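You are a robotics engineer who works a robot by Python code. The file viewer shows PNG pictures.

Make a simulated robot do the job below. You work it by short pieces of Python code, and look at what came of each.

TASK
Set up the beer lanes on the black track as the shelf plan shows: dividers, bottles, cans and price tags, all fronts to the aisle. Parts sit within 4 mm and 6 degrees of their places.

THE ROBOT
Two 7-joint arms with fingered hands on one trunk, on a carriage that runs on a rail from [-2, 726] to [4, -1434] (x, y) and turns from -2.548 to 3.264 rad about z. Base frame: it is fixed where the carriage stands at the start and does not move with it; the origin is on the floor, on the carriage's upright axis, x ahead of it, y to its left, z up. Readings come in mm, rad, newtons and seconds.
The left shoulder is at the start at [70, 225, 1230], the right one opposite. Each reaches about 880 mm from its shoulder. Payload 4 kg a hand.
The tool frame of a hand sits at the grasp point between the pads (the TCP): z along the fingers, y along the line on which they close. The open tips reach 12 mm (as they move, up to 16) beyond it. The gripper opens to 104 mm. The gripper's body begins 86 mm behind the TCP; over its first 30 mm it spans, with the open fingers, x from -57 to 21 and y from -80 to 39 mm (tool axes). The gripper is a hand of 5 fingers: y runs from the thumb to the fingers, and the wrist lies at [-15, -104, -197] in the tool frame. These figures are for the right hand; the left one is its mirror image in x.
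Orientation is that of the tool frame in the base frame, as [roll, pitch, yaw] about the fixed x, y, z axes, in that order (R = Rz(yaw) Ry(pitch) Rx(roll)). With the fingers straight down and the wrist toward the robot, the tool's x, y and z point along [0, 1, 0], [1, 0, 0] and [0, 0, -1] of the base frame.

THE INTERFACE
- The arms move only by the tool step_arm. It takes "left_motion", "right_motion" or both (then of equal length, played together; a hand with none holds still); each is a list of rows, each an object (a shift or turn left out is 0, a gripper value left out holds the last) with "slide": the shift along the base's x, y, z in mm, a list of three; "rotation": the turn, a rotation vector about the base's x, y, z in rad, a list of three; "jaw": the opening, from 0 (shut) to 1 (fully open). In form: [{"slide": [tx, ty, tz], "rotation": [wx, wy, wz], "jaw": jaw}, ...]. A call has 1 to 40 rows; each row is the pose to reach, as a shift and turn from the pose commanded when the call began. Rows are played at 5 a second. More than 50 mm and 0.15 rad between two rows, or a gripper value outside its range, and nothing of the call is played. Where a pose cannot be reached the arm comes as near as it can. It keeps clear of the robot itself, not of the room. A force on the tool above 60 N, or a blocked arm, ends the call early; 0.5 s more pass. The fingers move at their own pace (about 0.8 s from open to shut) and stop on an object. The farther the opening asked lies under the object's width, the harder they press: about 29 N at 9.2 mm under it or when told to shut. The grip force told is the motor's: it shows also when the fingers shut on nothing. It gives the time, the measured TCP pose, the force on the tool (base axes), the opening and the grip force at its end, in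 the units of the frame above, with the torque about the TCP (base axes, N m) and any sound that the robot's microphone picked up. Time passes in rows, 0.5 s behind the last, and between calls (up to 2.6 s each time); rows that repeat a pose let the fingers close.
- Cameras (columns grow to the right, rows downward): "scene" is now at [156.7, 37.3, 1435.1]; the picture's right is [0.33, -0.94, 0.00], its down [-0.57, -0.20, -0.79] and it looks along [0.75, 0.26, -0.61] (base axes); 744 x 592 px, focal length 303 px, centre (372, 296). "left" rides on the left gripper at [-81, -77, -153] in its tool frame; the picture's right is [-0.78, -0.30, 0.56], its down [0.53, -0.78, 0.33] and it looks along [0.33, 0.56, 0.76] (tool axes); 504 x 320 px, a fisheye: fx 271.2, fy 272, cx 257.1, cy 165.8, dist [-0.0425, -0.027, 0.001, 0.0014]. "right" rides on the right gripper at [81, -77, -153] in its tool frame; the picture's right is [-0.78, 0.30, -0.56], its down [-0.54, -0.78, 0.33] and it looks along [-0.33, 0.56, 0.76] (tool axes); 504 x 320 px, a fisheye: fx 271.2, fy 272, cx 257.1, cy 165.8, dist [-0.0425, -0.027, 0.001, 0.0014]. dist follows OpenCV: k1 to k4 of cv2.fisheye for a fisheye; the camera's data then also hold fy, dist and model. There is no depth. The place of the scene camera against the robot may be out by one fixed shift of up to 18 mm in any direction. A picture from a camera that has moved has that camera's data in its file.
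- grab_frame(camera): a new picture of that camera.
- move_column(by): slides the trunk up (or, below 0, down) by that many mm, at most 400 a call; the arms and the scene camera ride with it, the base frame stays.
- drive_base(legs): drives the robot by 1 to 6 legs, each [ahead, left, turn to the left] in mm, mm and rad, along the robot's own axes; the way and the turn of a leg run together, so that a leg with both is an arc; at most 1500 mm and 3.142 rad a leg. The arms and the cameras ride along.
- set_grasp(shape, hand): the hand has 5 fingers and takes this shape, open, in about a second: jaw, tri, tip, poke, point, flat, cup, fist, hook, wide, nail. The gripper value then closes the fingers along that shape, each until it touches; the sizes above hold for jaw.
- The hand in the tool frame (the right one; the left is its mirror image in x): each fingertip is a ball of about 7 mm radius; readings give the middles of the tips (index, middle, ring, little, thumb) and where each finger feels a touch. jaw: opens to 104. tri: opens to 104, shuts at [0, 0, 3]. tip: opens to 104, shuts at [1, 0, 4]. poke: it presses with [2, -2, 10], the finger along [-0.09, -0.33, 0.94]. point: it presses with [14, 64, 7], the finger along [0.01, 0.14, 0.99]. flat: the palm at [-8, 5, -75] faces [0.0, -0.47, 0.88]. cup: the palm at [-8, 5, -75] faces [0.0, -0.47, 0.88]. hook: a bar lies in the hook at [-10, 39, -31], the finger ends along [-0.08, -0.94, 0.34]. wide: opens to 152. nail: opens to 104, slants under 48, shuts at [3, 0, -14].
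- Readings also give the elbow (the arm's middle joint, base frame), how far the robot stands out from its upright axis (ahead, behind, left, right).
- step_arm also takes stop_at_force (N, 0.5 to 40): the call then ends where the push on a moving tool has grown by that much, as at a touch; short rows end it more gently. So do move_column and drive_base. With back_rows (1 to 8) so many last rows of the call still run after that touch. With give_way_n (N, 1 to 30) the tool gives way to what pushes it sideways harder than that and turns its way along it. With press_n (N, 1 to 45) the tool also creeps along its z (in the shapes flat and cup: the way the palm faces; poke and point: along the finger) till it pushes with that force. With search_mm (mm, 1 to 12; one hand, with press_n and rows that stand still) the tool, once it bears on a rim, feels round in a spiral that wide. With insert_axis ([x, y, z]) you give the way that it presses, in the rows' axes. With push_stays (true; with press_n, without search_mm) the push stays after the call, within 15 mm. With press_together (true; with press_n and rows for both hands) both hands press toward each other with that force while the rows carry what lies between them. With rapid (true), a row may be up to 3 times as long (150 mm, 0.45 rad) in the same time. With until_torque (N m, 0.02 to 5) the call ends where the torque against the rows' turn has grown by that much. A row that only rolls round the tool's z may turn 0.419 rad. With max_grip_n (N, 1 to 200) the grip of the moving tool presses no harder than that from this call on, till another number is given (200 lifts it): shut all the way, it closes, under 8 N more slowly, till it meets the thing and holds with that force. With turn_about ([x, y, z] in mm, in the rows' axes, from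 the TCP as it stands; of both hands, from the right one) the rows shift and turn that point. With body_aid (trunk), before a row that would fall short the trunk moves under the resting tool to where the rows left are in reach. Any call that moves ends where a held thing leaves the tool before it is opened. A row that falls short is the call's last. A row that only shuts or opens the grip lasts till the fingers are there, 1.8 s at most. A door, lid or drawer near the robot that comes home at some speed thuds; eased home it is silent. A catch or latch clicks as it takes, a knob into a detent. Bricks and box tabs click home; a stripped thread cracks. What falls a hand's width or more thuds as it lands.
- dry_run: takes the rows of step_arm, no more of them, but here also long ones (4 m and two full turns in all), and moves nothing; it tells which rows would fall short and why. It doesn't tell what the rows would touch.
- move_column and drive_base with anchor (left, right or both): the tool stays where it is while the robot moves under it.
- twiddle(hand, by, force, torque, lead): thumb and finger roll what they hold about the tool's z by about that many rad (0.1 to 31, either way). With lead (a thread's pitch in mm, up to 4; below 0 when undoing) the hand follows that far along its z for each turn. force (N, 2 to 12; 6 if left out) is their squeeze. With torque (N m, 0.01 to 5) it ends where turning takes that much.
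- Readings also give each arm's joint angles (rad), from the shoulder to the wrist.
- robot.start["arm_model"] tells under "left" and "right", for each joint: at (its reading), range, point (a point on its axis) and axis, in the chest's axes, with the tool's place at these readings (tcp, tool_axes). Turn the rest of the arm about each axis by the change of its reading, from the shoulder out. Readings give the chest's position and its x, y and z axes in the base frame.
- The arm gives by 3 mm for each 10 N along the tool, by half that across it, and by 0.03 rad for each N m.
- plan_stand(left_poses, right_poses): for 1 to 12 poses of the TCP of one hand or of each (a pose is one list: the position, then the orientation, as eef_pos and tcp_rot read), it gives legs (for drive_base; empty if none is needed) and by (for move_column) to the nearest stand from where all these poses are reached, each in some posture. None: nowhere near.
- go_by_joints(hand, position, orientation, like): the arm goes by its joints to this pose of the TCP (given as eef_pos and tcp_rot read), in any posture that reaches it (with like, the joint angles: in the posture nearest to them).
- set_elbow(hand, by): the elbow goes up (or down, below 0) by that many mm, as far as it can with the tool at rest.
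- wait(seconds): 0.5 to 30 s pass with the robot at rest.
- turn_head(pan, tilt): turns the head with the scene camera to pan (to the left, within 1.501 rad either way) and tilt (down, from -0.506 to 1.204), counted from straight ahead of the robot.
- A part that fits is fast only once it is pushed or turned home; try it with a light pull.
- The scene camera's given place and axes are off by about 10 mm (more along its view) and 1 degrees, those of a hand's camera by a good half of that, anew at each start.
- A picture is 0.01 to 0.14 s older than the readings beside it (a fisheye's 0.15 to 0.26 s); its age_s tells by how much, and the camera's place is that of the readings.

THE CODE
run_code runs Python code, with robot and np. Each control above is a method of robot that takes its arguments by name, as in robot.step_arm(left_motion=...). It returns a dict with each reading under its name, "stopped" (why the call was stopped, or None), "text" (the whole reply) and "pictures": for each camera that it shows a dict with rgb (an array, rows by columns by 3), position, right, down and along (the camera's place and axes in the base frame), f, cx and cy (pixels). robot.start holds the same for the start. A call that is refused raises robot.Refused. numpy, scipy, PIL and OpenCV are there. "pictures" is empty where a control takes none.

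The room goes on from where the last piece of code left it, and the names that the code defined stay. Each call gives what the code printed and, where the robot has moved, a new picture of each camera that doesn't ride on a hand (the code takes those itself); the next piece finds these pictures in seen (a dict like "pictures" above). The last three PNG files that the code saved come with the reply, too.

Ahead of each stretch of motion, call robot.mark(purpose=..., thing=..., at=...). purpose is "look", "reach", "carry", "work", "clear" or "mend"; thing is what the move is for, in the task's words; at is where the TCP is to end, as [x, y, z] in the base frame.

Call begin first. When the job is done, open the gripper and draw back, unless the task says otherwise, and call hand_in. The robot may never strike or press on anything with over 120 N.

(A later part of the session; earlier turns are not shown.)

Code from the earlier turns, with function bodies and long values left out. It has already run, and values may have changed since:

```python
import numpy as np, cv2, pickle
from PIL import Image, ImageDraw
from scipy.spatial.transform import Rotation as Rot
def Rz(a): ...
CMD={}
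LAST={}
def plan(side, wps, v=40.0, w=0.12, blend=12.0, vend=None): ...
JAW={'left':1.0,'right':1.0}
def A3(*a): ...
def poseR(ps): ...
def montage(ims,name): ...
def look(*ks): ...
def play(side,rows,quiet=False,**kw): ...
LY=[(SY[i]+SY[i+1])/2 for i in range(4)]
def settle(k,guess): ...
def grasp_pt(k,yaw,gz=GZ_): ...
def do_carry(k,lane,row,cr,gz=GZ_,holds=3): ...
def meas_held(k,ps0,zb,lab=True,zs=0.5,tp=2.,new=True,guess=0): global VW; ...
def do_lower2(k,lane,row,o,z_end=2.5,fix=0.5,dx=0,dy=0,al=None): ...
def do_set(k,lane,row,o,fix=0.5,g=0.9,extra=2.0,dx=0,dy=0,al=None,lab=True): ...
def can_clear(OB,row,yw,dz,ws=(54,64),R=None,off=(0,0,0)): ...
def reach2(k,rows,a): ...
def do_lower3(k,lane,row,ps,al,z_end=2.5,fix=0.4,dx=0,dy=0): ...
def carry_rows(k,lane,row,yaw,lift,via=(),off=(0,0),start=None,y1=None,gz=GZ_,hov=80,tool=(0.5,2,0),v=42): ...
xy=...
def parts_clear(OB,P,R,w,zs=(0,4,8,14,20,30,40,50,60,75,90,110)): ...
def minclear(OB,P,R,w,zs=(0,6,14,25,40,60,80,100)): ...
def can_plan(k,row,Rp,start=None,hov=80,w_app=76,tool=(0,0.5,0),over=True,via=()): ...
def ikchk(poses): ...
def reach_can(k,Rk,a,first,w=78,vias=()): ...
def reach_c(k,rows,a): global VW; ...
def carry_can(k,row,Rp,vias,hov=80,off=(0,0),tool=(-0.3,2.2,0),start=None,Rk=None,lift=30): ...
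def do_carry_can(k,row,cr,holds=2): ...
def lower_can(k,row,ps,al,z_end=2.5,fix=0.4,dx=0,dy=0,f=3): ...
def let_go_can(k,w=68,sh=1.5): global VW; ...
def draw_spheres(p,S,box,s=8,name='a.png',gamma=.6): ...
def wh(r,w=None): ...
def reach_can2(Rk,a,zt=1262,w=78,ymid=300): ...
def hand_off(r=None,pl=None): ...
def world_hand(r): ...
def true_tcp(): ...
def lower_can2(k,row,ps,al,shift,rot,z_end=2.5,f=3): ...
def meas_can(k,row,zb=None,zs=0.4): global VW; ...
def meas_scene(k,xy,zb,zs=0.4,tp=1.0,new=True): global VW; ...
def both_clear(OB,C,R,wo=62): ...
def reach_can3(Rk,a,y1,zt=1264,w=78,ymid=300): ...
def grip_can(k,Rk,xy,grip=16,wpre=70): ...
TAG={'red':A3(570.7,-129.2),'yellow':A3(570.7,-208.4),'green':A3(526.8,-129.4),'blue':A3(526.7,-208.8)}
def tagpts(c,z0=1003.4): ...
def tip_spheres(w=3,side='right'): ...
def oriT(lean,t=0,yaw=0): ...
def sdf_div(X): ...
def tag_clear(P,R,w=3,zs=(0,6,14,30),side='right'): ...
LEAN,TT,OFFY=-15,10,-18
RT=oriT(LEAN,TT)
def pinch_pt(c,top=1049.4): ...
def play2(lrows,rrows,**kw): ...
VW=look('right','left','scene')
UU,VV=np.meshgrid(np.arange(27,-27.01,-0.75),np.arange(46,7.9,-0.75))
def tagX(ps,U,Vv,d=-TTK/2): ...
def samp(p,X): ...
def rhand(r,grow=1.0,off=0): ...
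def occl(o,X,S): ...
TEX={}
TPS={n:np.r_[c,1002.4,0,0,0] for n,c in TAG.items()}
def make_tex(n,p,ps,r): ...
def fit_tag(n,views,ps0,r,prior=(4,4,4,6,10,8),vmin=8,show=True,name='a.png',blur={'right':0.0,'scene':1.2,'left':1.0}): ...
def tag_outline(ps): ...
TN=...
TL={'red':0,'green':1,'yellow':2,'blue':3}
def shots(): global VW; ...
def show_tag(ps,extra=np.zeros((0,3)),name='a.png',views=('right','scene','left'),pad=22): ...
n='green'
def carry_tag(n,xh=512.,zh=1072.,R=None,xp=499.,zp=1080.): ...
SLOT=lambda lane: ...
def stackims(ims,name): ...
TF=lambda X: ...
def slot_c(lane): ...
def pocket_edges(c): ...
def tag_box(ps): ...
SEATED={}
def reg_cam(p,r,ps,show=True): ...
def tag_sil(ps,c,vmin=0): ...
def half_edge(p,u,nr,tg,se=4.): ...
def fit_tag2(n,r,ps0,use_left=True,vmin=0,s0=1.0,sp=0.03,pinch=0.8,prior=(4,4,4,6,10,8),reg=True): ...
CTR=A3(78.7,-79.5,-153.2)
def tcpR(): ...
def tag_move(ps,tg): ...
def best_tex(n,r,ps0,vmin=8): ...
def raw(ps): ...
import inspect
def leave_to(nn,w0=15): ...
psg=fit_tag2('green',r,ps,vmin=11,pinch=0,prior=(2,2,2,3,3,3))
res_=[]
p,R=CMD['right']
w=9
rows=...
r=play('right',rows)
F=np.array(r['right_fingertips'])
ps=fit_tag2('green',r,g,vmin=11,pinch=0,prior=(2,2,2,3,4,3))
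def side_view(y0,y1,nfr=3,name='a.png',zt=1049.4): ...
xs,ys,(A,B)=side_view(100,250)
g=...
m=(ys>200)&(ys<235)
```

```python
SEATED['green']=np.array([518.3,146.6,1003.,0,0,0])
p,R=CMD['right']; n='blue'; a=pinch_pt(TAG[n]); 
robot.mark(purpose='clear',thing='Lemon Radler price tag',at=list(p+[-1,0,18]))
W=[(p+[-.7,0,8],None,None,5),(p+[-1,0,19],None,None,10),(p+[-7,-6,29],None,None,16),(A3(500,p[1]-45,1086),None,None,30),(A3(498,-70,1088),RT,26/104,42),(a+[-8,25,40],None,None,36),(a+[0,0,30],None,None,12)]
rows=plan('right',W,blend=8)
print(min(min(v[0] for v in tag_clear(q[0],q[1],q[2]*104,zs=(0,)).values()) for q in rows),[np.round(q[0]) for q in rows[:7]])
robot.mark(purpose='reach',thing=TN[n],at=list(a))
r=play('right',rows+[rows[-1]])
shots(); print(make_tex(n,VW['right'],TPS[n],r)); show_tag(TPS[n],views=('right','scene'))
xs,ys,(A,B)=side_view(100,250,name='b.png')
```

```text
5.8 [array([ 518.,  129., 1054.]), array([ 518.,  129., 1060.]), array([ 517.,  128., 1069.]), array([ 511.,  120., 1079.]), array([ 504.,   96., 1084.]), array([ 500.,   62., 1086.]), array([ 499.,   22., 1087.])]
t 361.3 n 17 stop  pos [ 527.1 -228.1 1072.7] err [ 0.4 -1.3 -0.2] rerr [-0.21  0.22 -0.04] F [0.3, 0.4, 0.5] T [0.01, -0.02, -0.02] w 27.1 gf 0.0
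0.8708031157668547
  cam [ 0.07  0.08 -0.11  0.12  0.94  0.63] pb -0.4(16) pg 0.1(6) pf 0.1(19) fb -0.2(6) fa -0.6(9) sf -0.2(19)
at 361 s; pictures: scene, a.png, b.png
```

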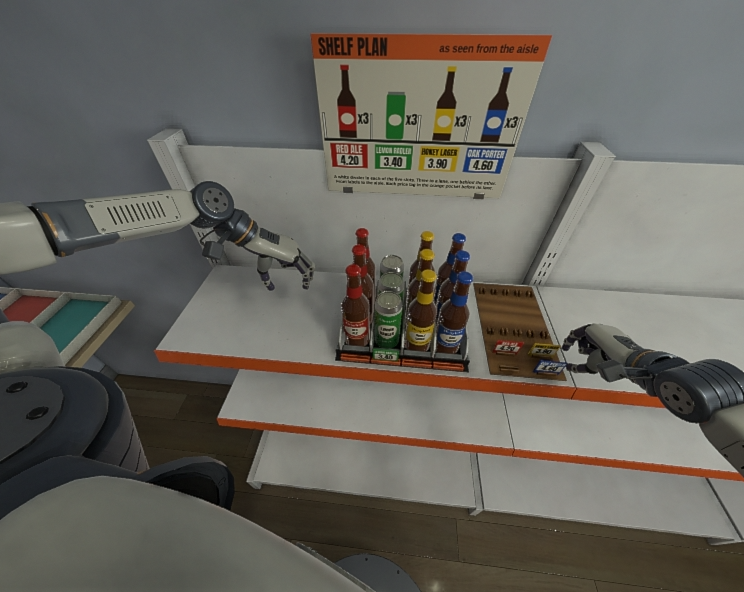

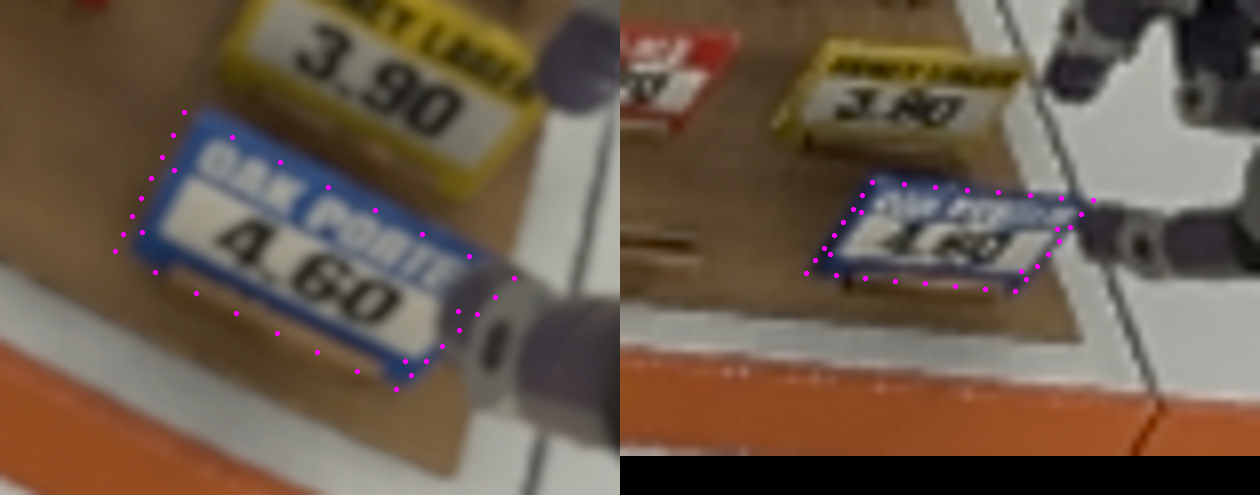

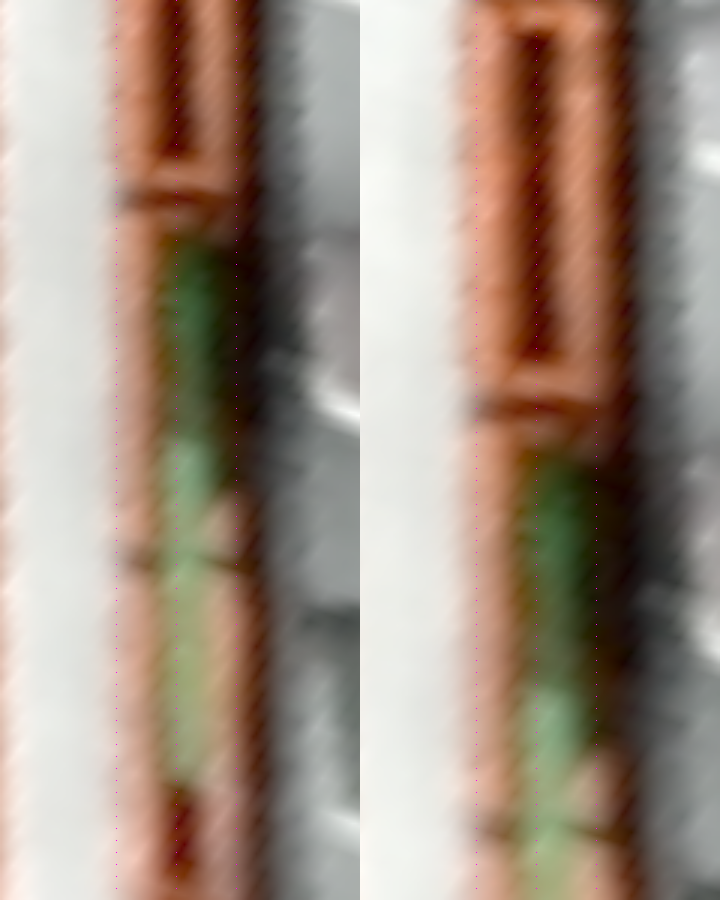

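```python
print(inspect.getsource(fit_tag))
for k in ('blue','yellow'):
    x=fit_tag(k,{'right':VW['right']},TPS[k],r,prior=(1.5,1.5,1.5,.3,1.5,.5)); print(k,x-TPS[k])
    if k=='blue': xb=x
    else: xy=x
print(make_tex('blue',VW['right'],xb,r))
show_tag(xb,extra=tag_outline(xy),views=('right',))
Image.fromarray(np.concatenate([np.clip(TEX[k][0]*1.5,0,255).astype(np.uint8) for k in ('green','red','blue')],1)).resize((1300,370)).save('b.png'); print(UU.shape,UU[0,0],VV[0,0])
```

```text
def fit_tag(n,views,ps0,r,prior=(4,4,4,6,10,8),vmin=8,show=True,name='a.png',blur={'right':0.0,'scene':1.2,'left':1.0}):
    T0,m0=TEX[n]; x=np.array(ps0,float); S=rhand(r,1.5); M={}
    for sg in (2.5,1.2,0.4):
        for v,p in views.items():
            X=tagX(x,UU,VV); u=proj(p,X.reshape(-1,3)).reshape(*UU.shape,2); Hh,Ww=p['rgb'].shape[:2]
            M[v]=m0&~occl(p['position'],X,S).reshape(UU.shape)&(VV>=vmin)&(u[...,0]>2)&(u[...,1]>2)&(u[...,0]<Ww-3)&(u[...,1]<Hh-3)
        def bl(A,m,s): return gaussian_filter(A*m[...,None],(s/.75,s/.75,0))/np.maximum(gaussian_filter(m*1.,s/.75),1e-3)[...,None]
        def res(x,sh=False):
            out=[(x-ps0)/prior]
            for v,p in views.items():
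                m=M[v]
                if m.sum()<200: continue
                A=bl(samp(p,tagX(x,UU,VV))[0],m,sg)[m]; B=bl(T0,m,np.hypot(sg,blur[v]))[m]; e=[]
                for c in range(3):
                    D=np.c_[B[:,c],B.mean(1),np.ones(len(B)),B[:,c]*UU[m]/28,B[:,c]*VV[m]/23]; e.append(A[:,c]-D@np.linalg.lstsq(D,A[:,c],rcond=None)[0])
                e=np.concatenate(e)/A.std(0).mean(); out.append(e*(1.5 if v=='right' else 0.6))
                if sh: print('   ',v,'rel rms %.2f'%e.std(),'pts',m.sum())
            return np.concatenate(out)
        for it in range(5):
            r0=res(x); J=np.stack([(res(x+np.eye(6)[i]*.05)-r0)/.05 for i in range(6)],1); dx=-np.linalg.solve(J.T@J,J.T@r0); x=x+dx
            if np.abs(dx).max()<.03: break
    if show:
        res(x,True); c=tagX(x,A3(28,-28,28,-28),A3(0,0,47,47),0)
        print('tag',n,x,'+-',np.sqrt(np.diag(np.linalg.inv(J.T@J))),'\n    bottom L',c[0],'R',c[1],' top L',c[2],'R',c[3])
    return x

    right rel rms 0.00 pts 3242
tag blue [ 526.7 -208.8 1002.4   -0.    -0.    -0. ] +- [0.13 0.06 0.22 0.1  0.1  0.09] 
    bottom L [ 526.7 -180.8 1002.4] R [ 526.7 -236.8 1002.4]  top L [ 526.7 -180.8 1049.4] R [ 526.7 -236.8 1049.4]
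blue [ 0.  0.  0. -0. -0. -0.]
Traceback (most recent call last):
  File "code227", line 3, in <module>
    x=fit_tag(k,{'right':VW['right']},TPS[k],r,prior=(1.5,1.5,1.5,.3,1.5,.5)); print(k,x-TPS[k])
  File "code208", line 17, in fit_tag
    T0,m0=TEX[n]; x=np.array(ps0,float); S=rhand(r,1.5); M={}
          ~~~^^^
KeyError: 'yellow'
at 361 s; pictures: none, as the robot has not moved
```

```python
print(UU.shape,UU[0,0],UU[-1,-1],VV[0,0],VV[-1,-1])
def texims(L,name='b.png'):
    ims=[]
    for T in L:
        I=(255*np.clip(T/T.max(),0,1)**.8).astype(np.uint8); I=cv2.resize(I,None,fx=7,fy=7,interpolation=cv2.INTER_CUBIC); ims.append(Image.fromarray(I))
    montage(ims,name)
texims([TEX[k][0] for k in ('green','red','blue')])
U2,V2=np.meshgrid(np.arange(34,-34.1,-.5),np.arange(54,-6.1,-.5))
def rect(p,ps,name='a.png'):
    T=samp(p,tagX(ps,U2,V2))[0]; I=(255*np.clip(T/T.max(),0,1)**.8).astype(np.uint8); I=cv2.resize(I,None,fx=6,fy=6,interpolation=cv2.INTER_CUBIC)
    for u in (28,-28): I[::10,int((34-u)*12+3)]=(255,0,255)
    for v in (0,47): I[int((54-v)*12+3),::10]=(255,0,255)
    return Image.fromarray(I)
montage([rect(VW['right'],TPS['blue']),rect(VW['right'],TPS['yellow'])],'a.png')
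```

```text
(51, 73) 27.0 -27.0 46.0 8.5
at 361 s; pictures: b.png, a.png
```

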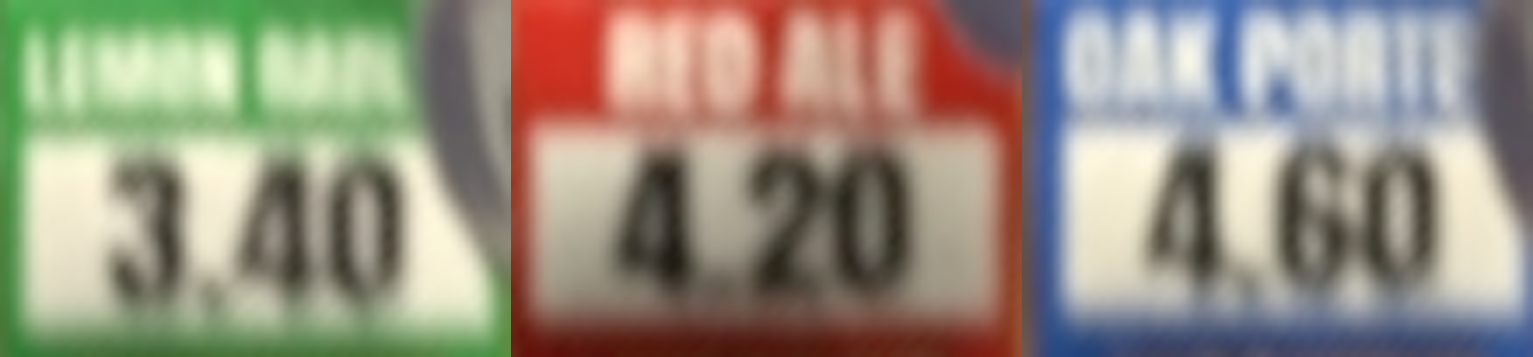

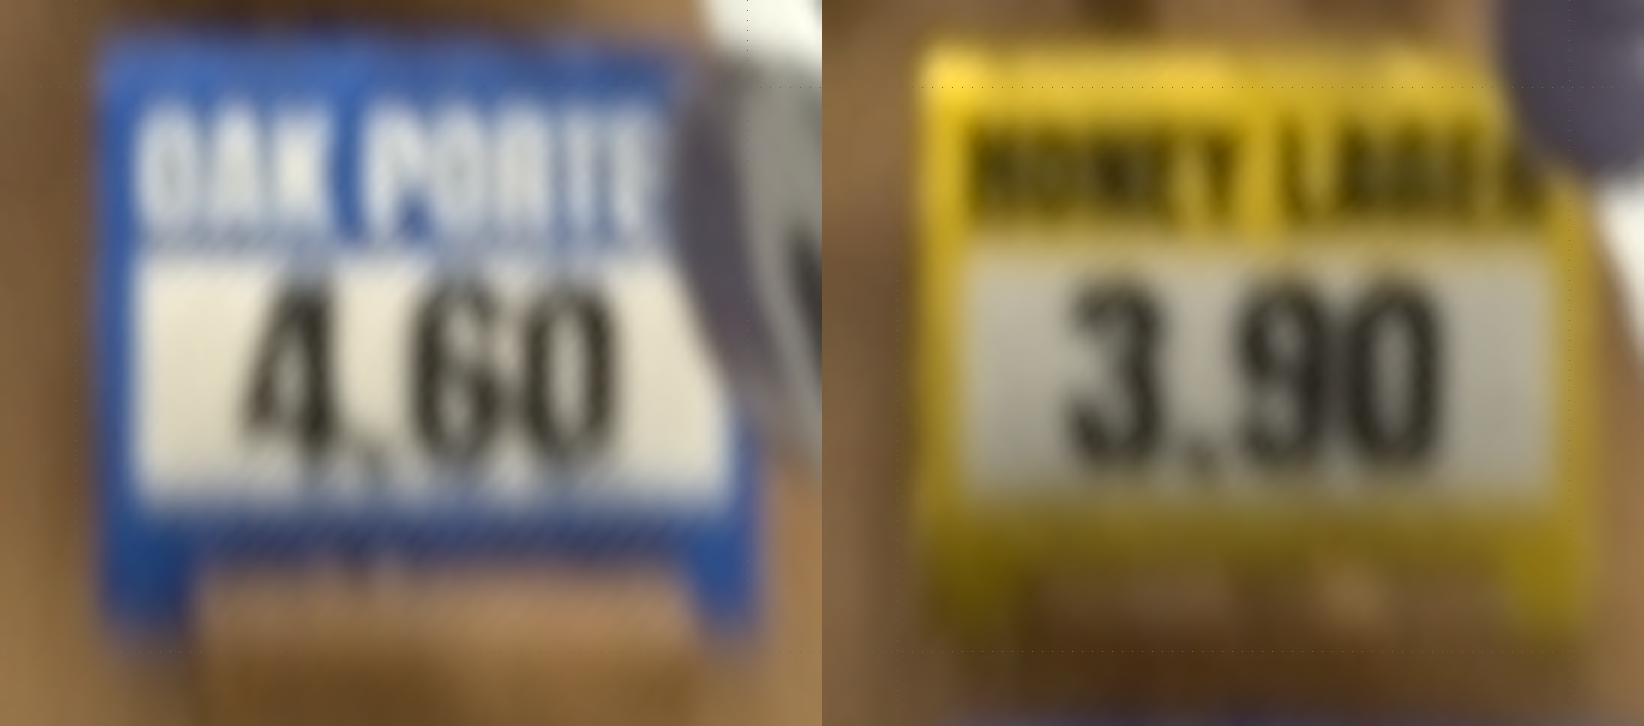

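```python
print(make_tex('blue',VW['right'],TPS['blue']+[0,-1.6,1.0,0,0,0],r))
a=pinch_pt(TAG[n]); robot.mark(purpose='reach',thing=TN[n],at=list(a))
rows=plan('right',[(a+[0,0,12],RT,None,12),(a,None,18/104,8)],blend=4)+[(a,RT,0.)]
r=play('right',rows,max_grip_n=9); print(r['right_fingertips'])
shots(); ps=best_tex(n,r,TPS[n].copy()); ps=fit_tag2(n,r,ps,use_left=False,reg=False,prior=(2,2,2,3,3,3)); show_tag(ps,views=('right','scene'))
```

```text
0.8409884501745903
t 364.2 n 5 stop  pos [ 525.  -226.5 1042.1] err [-1.7  0.3 -0.8] rerr [-0.21  0.22 -0.04] F [-1.1, -0.2, -0.4] T [0.03, 0.03, 0.0] w 1.5 gf 9.1
     right_touch [[1.5, 0.5, 2.7], None, None, None, [0.3, -2.2, 3.3]]
[[1.1, 5.5, 3.8], [-8.6, -2.8, -51.9], [-25.0, -6.7, -60.2], [-35.4, -8.2, -65.5], [0.7, -7.6, 1.7]]
ncc 0.86 [ 529.15 -209.89 1001.69   -0.4    -5.99   -0.08]
  tex rms 0.21 scale 1.005 pinch off 0.4 pinch uv [-16.49  40.32]
tag blue [ 529.72 -209.99 1000.93   -0.35   -5.98   -0.03] +- [0.7  0.22 0.91 0.31 0.3  0.32] 
    bottom L [ 529.75 -181.99 1000.76] R [ 529.69 -237.99 1001.1 ]  top L [ 524.86 -181.7  1047.5 ] R [ 524.79 -237.7  1047.84]  slot [ 517.97    6.7  1012.  ]
at 364 s; pictures: scene, a.png
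```

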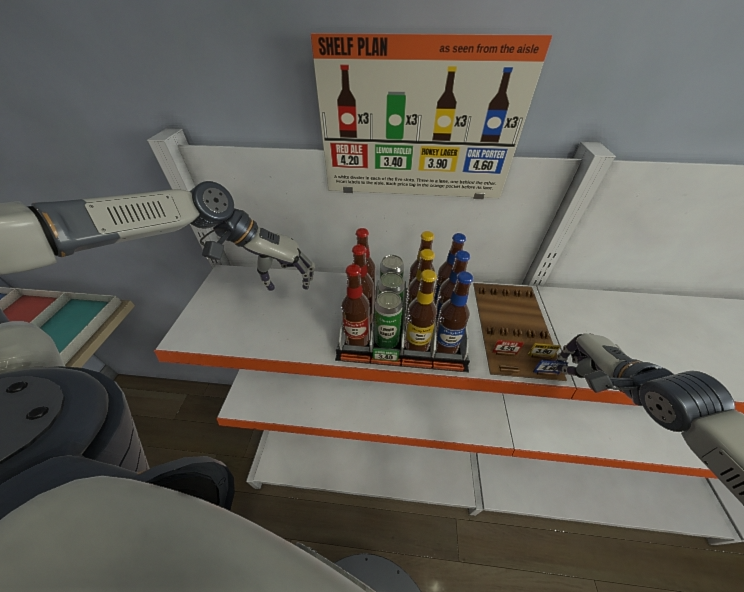

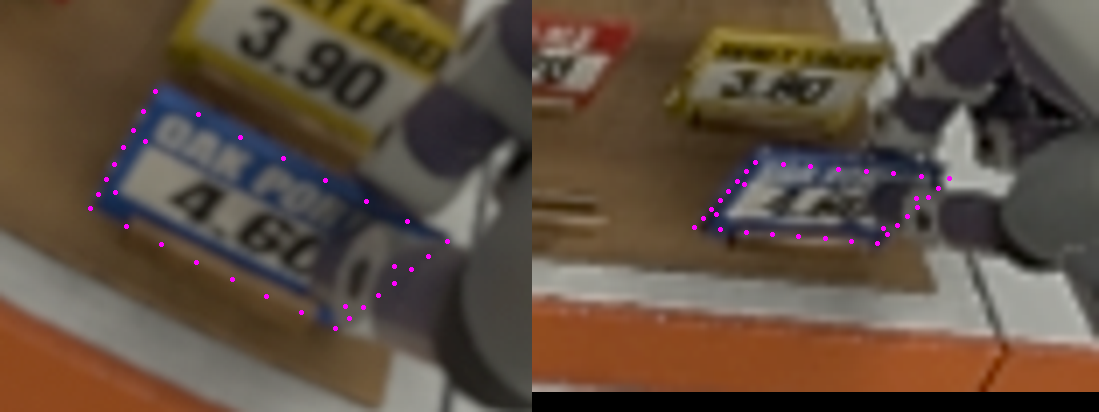

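```python
RG=Rz(np.radians(-9))@RT if abs(Rz(np.pi)[0,0]+1)<1e-6 else Rz(-9)@RT
print(RG)
rows=carry_tag(n,R=RG); print(len(rows),min(min(v[0] for v in tag_clear(q[0],q[1],3,zs=(0,)).values()) for q in rows))
sc=slot_c(TL[n]); robot.mark(purpose='carry',thing=TN[n],at=[512,sc[1]+OFFY,1046])
r=play('right',rows+[rows[-1]]); print(r['right_fingertips'])
shots(); T=tcpR(); g=np.r_[T+[7.3,18,-39.5],0,-12,0]
ps=best_tex(n,r,g); ps=fit_tag2(n,r,ps,use_left=False,prior=(2,2,2,3,3,3)); show_tag(ps,extra=SLOT(3),views=('right','scene')); print(tcpR(),CMD['right'][0])
```

```text
[[ 0.11  0.95  0.28]
 [ 0.98 -0.15  0.13]
 [ 0.17  0.26 -0.95]]
12 12.8
t 367.1 n 13 stop  pos [ 512.7  -10.8 1072.2] err [ 0.7  -0.29  0.2 ] rerr [0.04 0.11 0.29] F [-0.4, 0.0, -0.1] T [-0.01, -0.02, 0.01] w 1.6 gf 8.8
     right_touch [[0.8, 1.4, 2.5], None, None, None, [1.3, -1.4, 2.9]]
[[1.8, 4.5, 4.2], [-8.7, -2.4, -60.0], [-24.9, -4.1, -66.1], [-36.8, -6.1, -70.8], [0.7, -7.6, 1.7]]
ncc 0.64 [ 517.11    4.77 1034.39   -0.5    -6.82   -1.48]
  cam [ 0.03  0.23  0.12 -0.69  2.67  0.75] pb -0.6(14) pg 0.0(8) pf 0.3(23) fa 0.1(10) sf 0.0(18)
  tex rms 0.25 scale 0.989 pinch off -0.9 pinch uv [-15.79  35.34]
tag blue [ 514.96    8.01 1035.75   -0.65   -6.48   -1.52] +- [0.63 0.29 0.85 0.34 0.31 0.3 ] 
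    bottom L [ 515.73   36.   1035.44] R [ 514.18  -19.98 1036.07]  top L [ 510.45   36.67 1082.14] R [ 508.89  -19.31 1082.77]  slot [ 517.97    6.7  1012.  ]
[ 510.16   -9.09 1073.94] [ 512.    -10.51 1072.  ]
at 367 s; pictures: scene, a.png
```

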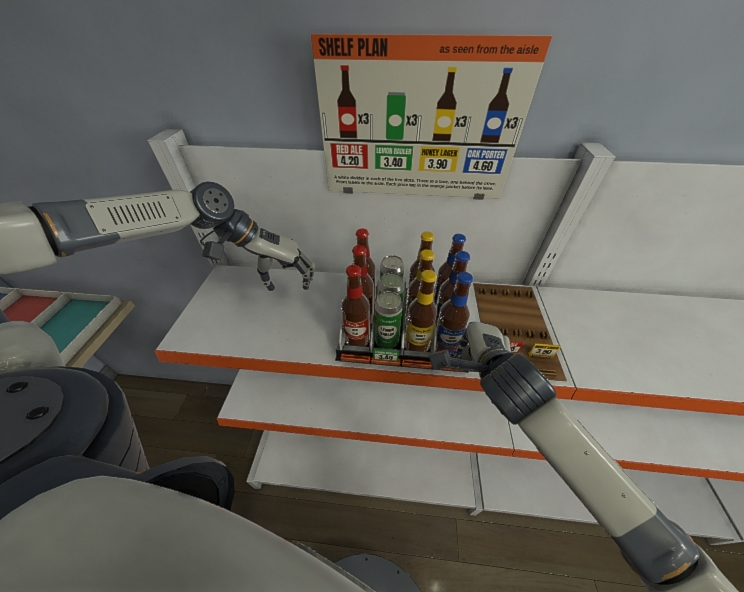

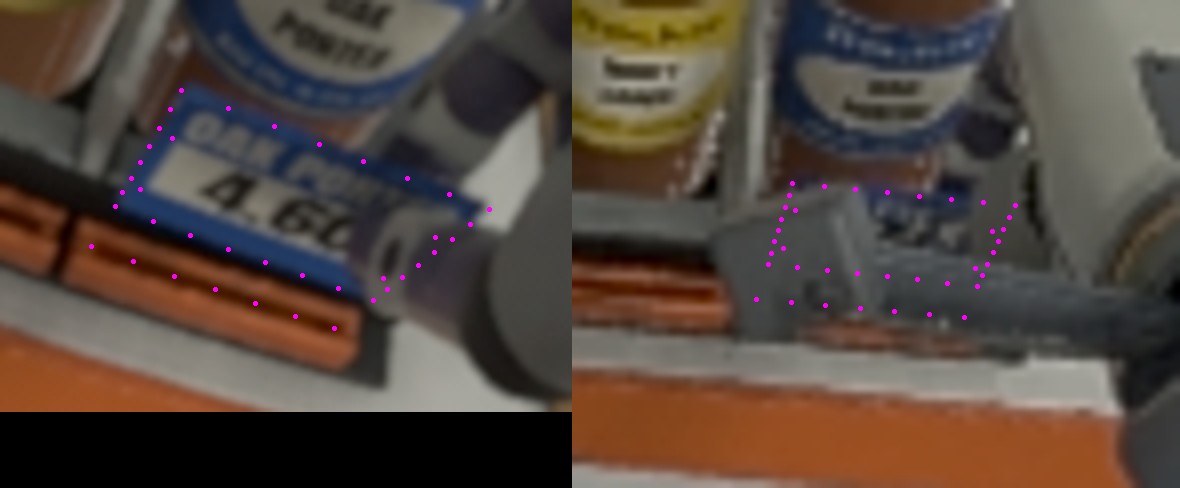

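```python
def pinch_est(ps,r,h=None):
    p,R=CMD['right']; F=np.array(r['right_fingertips']); mid=p+R@((F[0]+F[4])/2); Rt=poseR(ps); ray=ps[:3]-VW['right']['position']; ray/=np.linalg.norm(ray)
    t=((mid-ps[:3])@Rt[:,0])/(ray@Rt[:,0]); q=ps.copy(); q[:3]+=t*ray
    print('by pinch',q[:3],'uv',(Rt.T@(mid-q[:3]))[1:],' TCPz-bottom %.1f'%(p[2]-q[2])); return q
q=pinch_est(ps,r)
pe=np.r_[516.8,7.2,1032.3,ps[3:]]; sc=slot_c(3)
p1,R1,T1=tag_move(pe,np.r_[sc[0]-.3,sc[1],1016,0,pe[4],0.3]); print(p1,tag_clear(p1,R1,3,zs=(0,)),tag_clear(p1+[4,0,-13],R1,12,zs=(0,)))
rows=plan('right',[(p1,R1,None,6)]); r=play('right',rows+[rows[-1]])
shots(); g=np.r_[sc[0]-.3,sc[1],1016,0,pe[4],0.3]; ps=fit_tag2(n,r,g,use_left=False,prior=(2,2,2,3,3,3)); q=pinch_est(ps,r); show_tag(q,extra=SLOT(3),views=('right','scene')); raw(q)
```

```text
by pinch [ 515.84    7.62 1034.39] uv [-16.78  34.65]  TCPz-bottom 37.6
[ 513.41  -11.69 1055.51] {'idx': (6.1, 'div', 1), 'thumb': (15.4, 'div', 3), 'mid': (21.7, 'bF', -32)} {'idx': (3.3, 'div', -15), 'mid': (11.7, 'div', -32), 'ring': (13.0, 'div', -33)}
t 368.3 n 5 stop  pos [ 512.6  -11.7 1054.8] err [-0.81 -0.01 -0.71] rerr [-0.09  0.13 -0.16] F [1.5, 0.0, 0.1] T [0.0, 0.03, 0.01] w 1.6 gf 8.6
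     right_touch [[0.6, 0.2, 3.7], None, None, None, [1.8, -1.0, 3.1]]
  cam [ 0.05  1.09  0.11 -0.02  1.83  4.89] pb -0.6(14) pg 0.0(8) pf 0.3(23) fa -0.0(10) sf 0.1(13)
  tex rms 0.27 scale 1.003 pinch off -0.1 pinch uv [-15.22  39.96]
tag blue [ 518.77    6.73 1018.64    0.42   -7.09   -0.98] +- [0.64 0.28 0.9  0.34 0.29 0.3 ] 
    bottom L [ 519.23   34.73 1018.84] R [ 518.32  -21.26 1018.44]  top L [ 513.42   34.48 1065.48] R [ 512.52  -21.51 1065.08]  slot [ 517.97    6.7  1012.  ]
by pinch [ 517.      7.45 1021.42] uv [-17.11  31.49]  TCPz-bottom 34.1
at 368 s; pictures: scene, a.png, b.png
```

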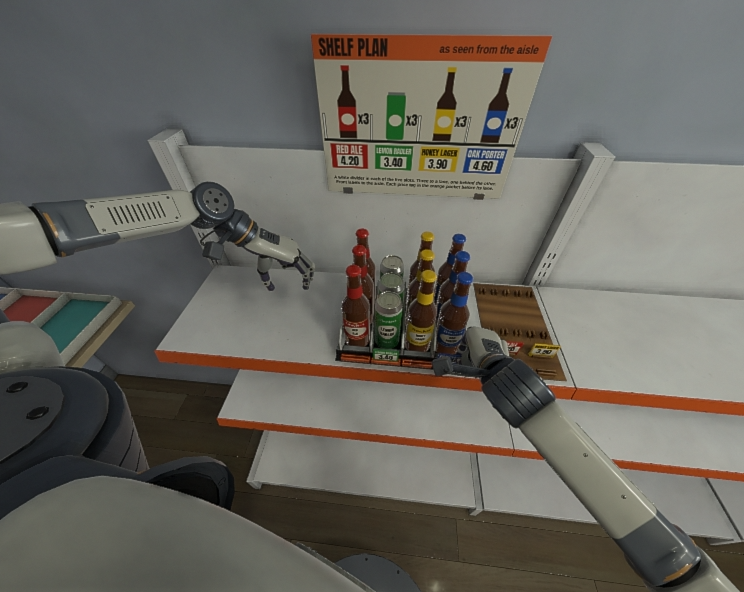

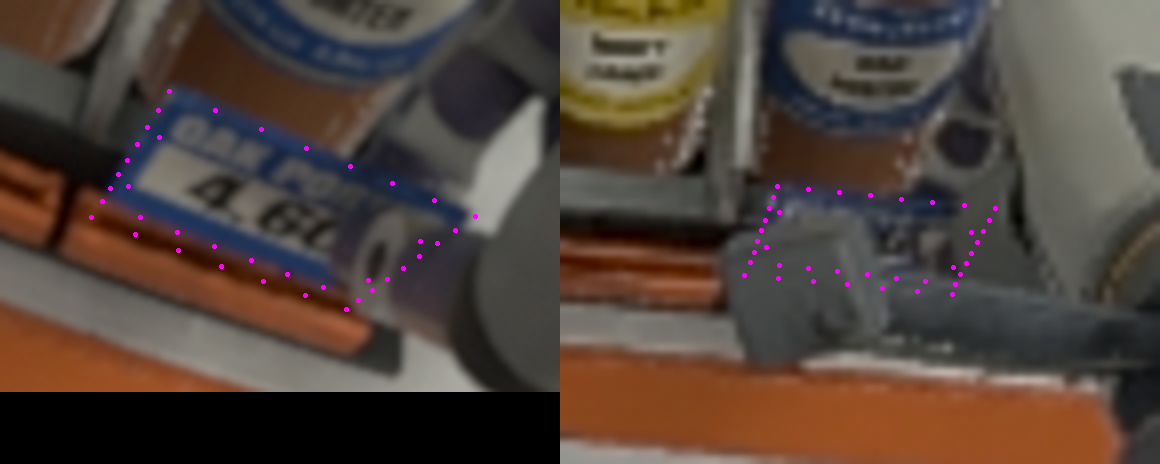

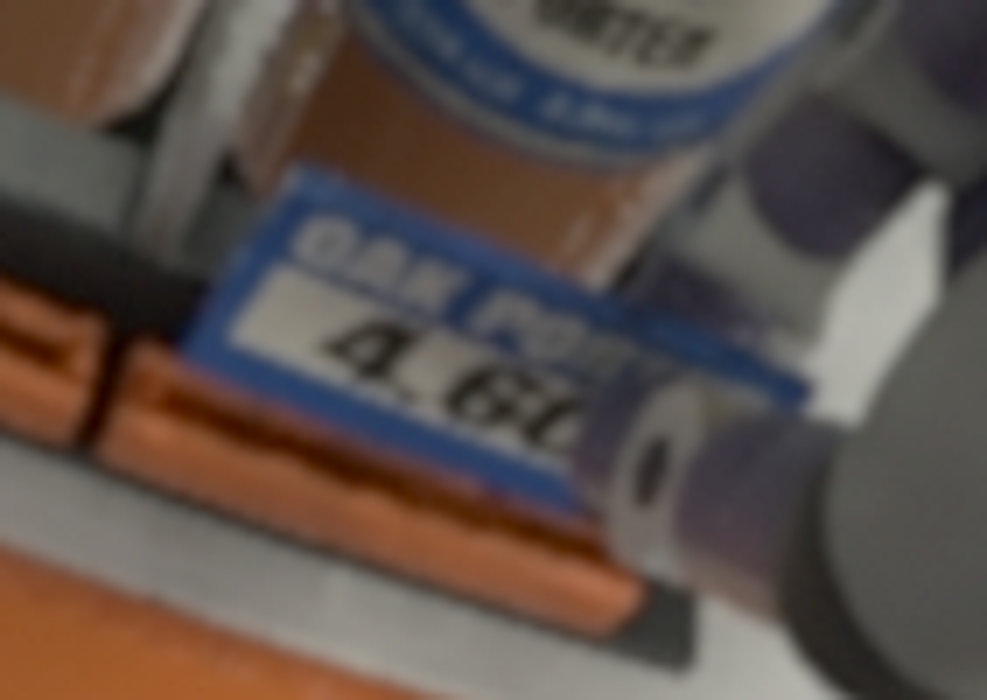

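```python
def rim_view(lane,p=None,z=1012.,name='a.png',nfr=3):
    if p is None:
        P=[look('right')['right'] for i in range(nfr)]; p=dict(P[0]); p['rgb']=np.mean([q['rgb'].astype(float) for q in P],0).astype(np.uint8)
    ys=np.arange(LY[lane]+75,LY[lane]-45,-.25); xs=np.arange(540,500,-.25); YY,XX=np.meshgrid(ys,xs)
    A=samp(p,np.stack([XX,YY,0*XX+z],-1))[0].astype(float); I=(255*np.clip(A/np.percentile(A,99),0,1)**.7).astype(np.uint8); I=cv2.resize(I,None,fx=3,fy=3,interpolation=cv2.INTER_LINEAR).copy()
    for x in (512.7,517.7,522.7,527.7): I[int((540-x)*12),::12]=(0,255,0)
    for y in (LY[lane]+28,LY[lane]-28): I[::12,int((LY[lane]+75-y)*12)]=(0,255,0)
    Image.fromarray(I).save(name); return p,xs,ys,A
p,xs,ys,A=rim_view(3); print(p['position'], CMD['right'][0]+CMD['right'][1]@CTR)
for ya,yb in ((50,70),(20,30),(5,15),(-15,-5)):
    a=A[:,(ys>ya)&(ys<yb)].mean(1); print(ya,'R',np.round(a[::4,0][10:34]).astype(int),'\n    B',np.round(a[::4,2][10:34]).astype(int))
print(xs[::4][10:34])
```

```text
[ 402.4    51.87 1195.49] [ 401.26   52.04 1194.6 ]
50 R [  8   7   9  19  41  69  88  91  77  55  38  38  58  87 110 118 112 101  93  88  78  59  40  44] 
    B [ 5  4  2  0  5 14 20 20 14  5  0  0  4 15 24 26 23 19 18 20 21 20 18 33]
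20 R [ 40  23  17  19  27  42  56  62  57  46  38  39  53  77  96 103 102  97  92  87  78  59  40  41] 
    B [70 65 65 65 60 52 40 26 14  4  0  0  3 12 19 21 20 19 19 21 24 22 19 31]
5 R [ 53  31  18  16  20  30  41  47  45  38  32  34  49  73  94 103 101  95  91  87  78  61  45  51] 
    B [72 65 62 62 60 53 43 29 15  5  0  0  3 12 21 24 23 22 22 24 26 25 25 40]
-15 R [ 61  43  25  17  19  25  36  47  51  49  46  50  66  90 108 115 113 110 106 101  90  70  52  59] 
    B [74 70 64 62 61 55 46 34 20  8  2  1  7 19 27 29 27 26 26 28 30 29 29 47]
[530. 529. 528. 527. 526. 525. 524. 523. 522. 521. 520. 519. 518. 517. 516. 515. 514. 513. 512. 511. 510. 509. 508. 507.]
at 368 s; pictures: a.png
```

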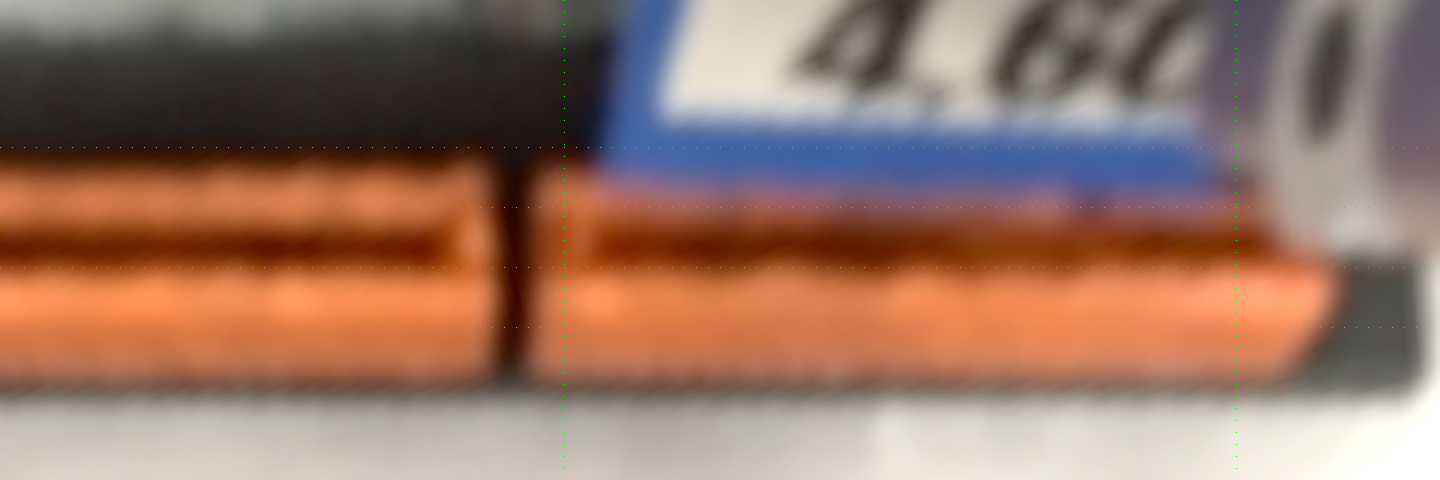

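```python
shots(); pe=np.r_[518.7,7.0,1016.5,0,-7,-1.2]
p0,R0=CMD['right']; dR=Rot.from_rotvec([0,0,np.radians(1.3)]).as_matrix(); c=pe[:3]; p1=c+dR@(p0-c)+[-.8,-.3,0]; R1=dR@R0
robot.mark(purpose='work',thing=TN[n],at=list(p1+[3.5,0,-14]))
rows=[(p1+A3(*d),R1,0.) for d in ([0,0,-2],[0,0,-4.5],[0,0,-7],[.5,0,-9],[1.2,0,-11])]
r=play('right',rows+[rows[-1]],stop_at_force=4); print(r['right_fingertips'])
shots(); g=np.r_[518.2,6.7,1006,0,-5,0]; ps=fit_tag2(n,r,g,use_left=False,vmin=10,prior=(2,2,2,3,3,3)); q=pinch_est(ps,r); raw(ps); p,xs,ys,A=rim_view(3)
```

```text
t 369.7 n 6 stop  pos [ 513.   -12.3 1043.6] err [-1.24 -0.2  -0.91] rerr [-0.03  0.23 -0.12] F [-1.1, 0.2, 0.5] T [0.01, 0.04, 0.01] w 1.6 gf 9.3
     right_touch [[1.7, 1.6, 3.1], None, None, None, [1.3, -1.2, 2.8]]
[[1.8, 4.5, 4.2], [-8.7, -2.4, -60.0], [-24.9, -4.1, -66.1], [-36.8, -6.1, -70.8], [0.7, -7.6, 1.7]]
  cam [ 0.1   0.16  0.25 -2.59  1.6   2.28] pb -0.6(14) pg -0.0(8) pf 0.4(22) fa -0.0(10) sf 0.1(14)
  tex rms 0.24 scale 0.989 pinch off -1.1 pinch uv [-16.01  36.13]
tag blue [ 517.08    6.97 1008.3     0.78   -9.15   -0.03] +- [0.68 0.27 0.91 0.32 0.29 0.3 ] 
    bottom L [ 517.04   34.97 1008.67] R [ 517.13  -21.02 1007.92]  top L [ 509.56   34.34 1055.07] R [ 509.65  -21.66 1054.32]  slot [ 517.97    6.7  1012.  ]
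by pinch [ 519.58    6.07 1004.56] uv [-15.82  37.67]  TCPz-bottom 39.9
at 370 s; pictures: scene, b.png, a.png
```

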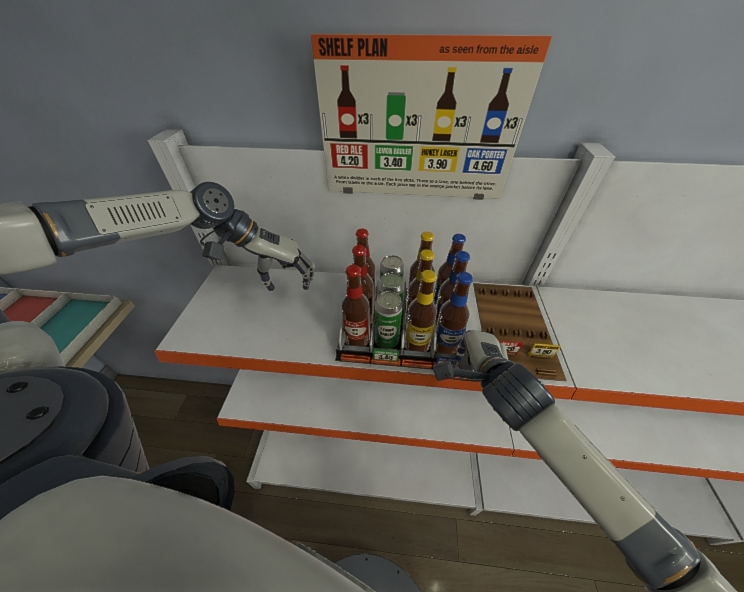

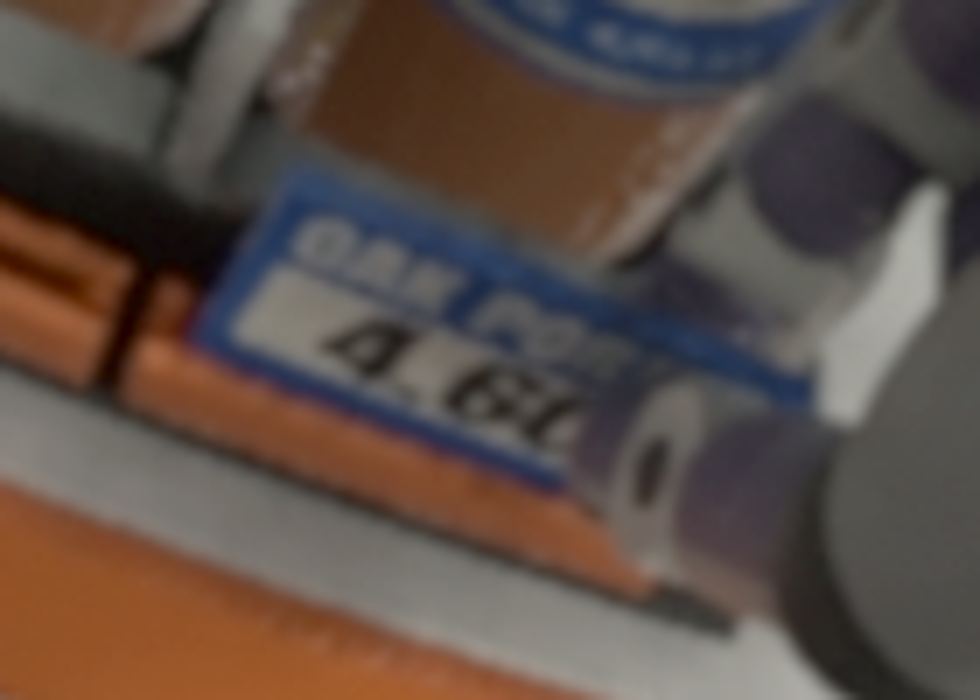

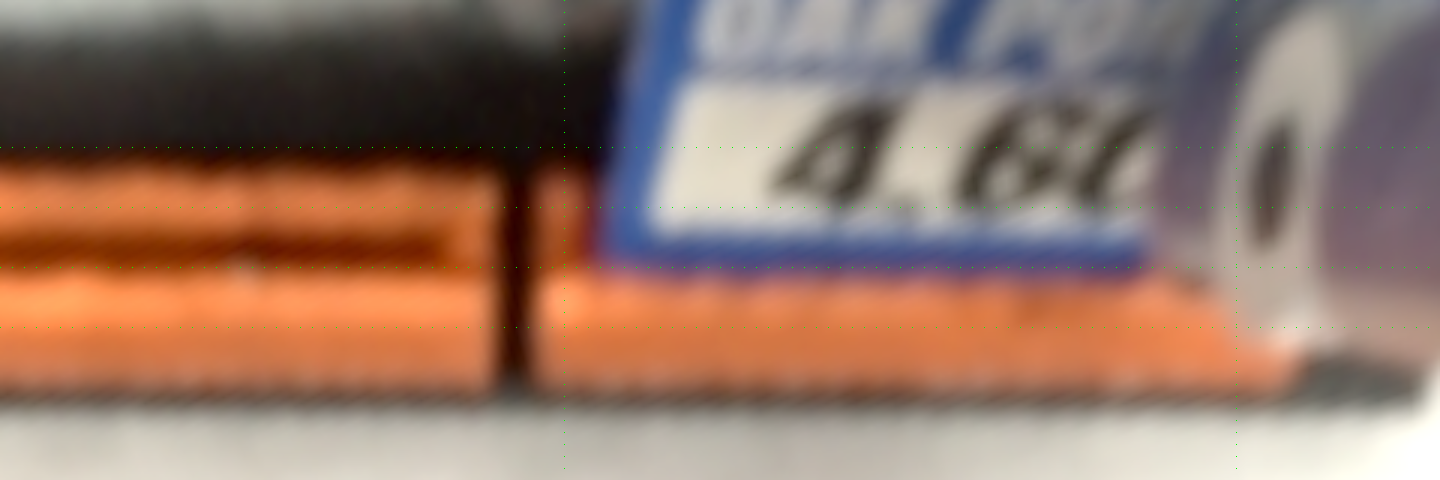

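```python
p,R=CMD['right']; print(p)
rows=[(p+A3(*d),R,0.) for d in ([1.3,0,-.5],[2.6,0,-1.2],[3.7,0,-2],[4.5,0,-3])]
r=play('right',rows+[rows[-1]],stop_at_force=5); print(r['right_fingertips'])
shots(); g=np.r_[518.4,6.7,1004,0,-1,0]; ps=fit_tag2(n,r,g,use_left=False,vmin=11,prior=(2,2,2,3,3,3)); q=pinch_est(ps,r); raw(ps); p,xs,ys,A=rim_view(3)
```

```text
[ 514.24  -12.1  1044.51]
t 370.9 n 5 stop  pos [ 518.5  -13.1 1042. ] err [-0.24 -1.    0.49] rerr [-0.15  0.13 -0.26] F [0.4, -0.1, 0.2] T [0.04, 0.03, 0.0] w 2.0 gf 8.9
     right_touch [[3.0, 0.7, 3.6], None, None, None, [0.8, -1.2, 3.4]]
[[1.5, 6.4, 4.0], [-8.2, -2.3, -59.4], [-24.9, -4.1, -66.1], [-36.8, -6.1, -70.8], [1.2, -7.5, 0.9]]
  cam [ 0.07  0.24  0.25 -1.11  1.25  1.39] pb -0.5(14) pg -0.3(7) pf 0.4(23) fa 0.1(10) sf 0.2(15)
  tex rms 0.22 scale 0.996 pinch off -0.7 pinch uv [-17.35  37.24]
tag blue [ 517.42    7.15 1005.79    1.42   -0.71   -0.05] +- [0.63 0.25 0.83 0.33 0.37 0.36] 
    bottom L [ 517.43   35.14 1006.49] R [ 517.4   -20.84 1005.09]  top L [ 516.84   33.97 1053.47] R [ 516.82  -22.01 1052.08]  slot [ 517.97    6.7  1012.  ]
by pinch [ 519.42    6.42 1002.67] uv [-15.84  37.02]  TCPz-bottom 38.8
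at 371 s; pictures: scene, b.png, a.png
```

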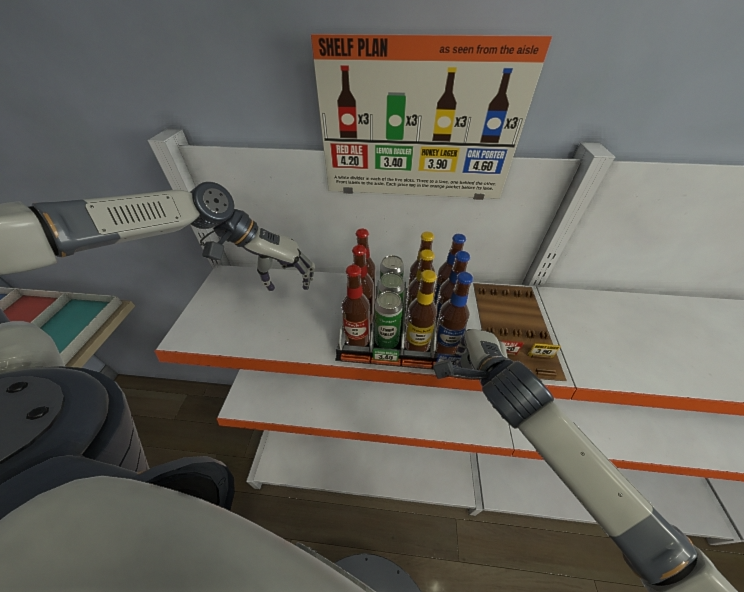

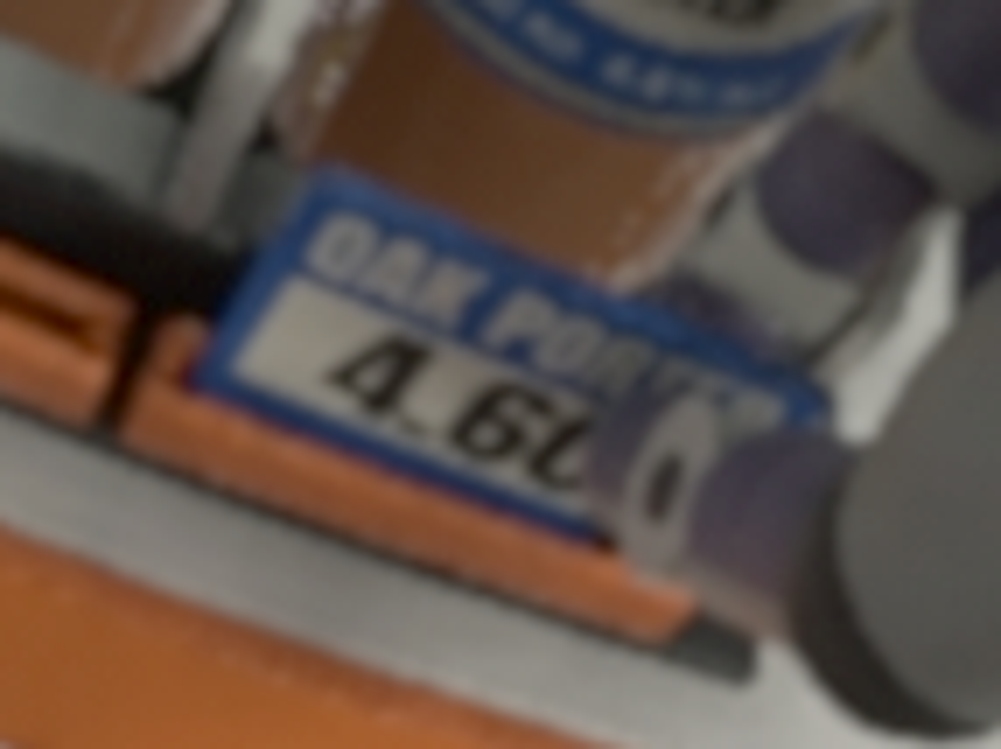

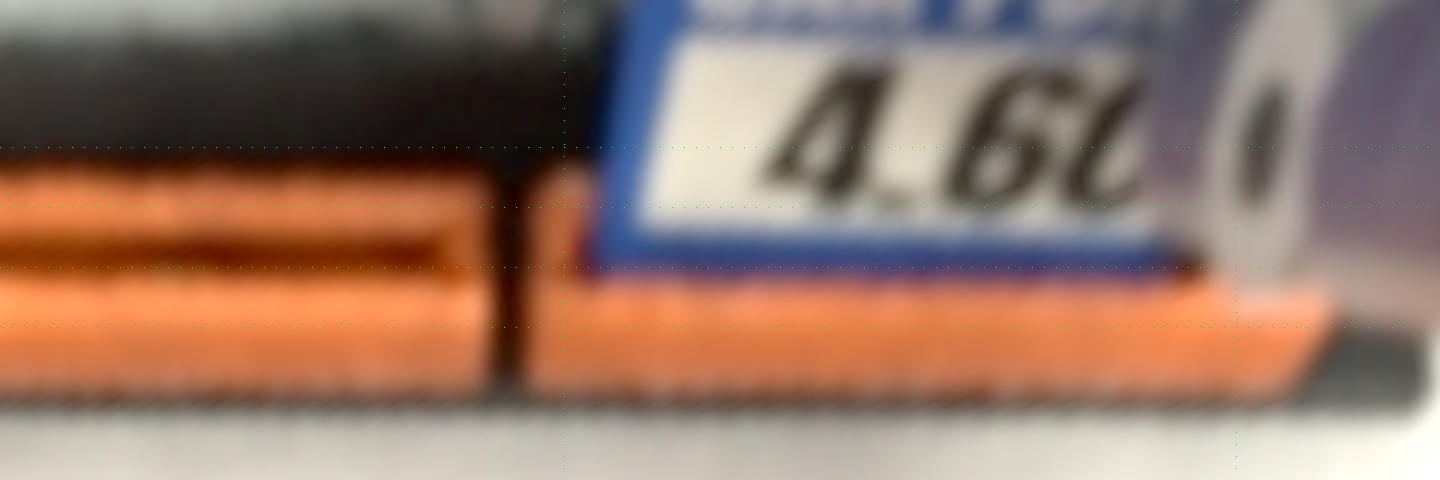

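```python
p,R=CMD['right']
rows=[(p+A3(*d),R,0.) for d in ([0,0,-1],[0,0,-2])]
r=play('right',rows+[rows[-1]],stop_at_force=5); print(r['right_fingertips'])
shots(); ps=fit_tag2(n,r,ps,use_left=False,vmin=11,prior=(2,2,2,3,3,3)); q=pinch_est(ps,r); raw(ps); p,xs,ys,A=rim_view(3)
```

```text
t 371.7 n 3 stop  pos [ 517.1  -10.4 1041.3] err [-1.64  1.7   1.79] rerr [-0.15  0.13 -0.26] F [-0.8, 0.4, 2.7] T [0.01, 0.0, 0.0] w 2.2 gf 9.4
     right_touch [[1.9, 1.4, 3.5], None, None, None, [0.7, -2.0, 3.8]]
[[1.5, 6.4, 4.0], [-8.2, -2.3, -59.4], [-24.9, -4.1, -66.1], [-36.8, -6.1, -70.8], [1.2, -7.5, 0.9]]
  cam [ 0.    0.24  0.16 -1.33  0.43  2.95] pb -0.4(14) pg -0.1(7) pf 0.4(22) fa 0.1(10) sf 0.1(15)
  tex rms 0.22 scale 0.992 pinch off -0.5 pinch uv [-17.41  35.48]
tag blue [ 516.38    6.86 1006.49    0.15   -0.16   -0.16] +- [0.62 0.26 0.83 0.34 0.38 0.41] 
    bottom L [ 516.45   34.86 1006.56] R [ 516.3   -21.14 1006.41]  top L [ 516.32   34.73 1053.56] R [ 516.16  -21.27 1053.41]  slot [ 517.97    6.7  1012.  ]
by pinch [ 519.09    5.84 1002.27] uv [-16.08  35.06]  TCPz-bottom 37.2
at 372 s; pictures: scene, b.png, a.png
```

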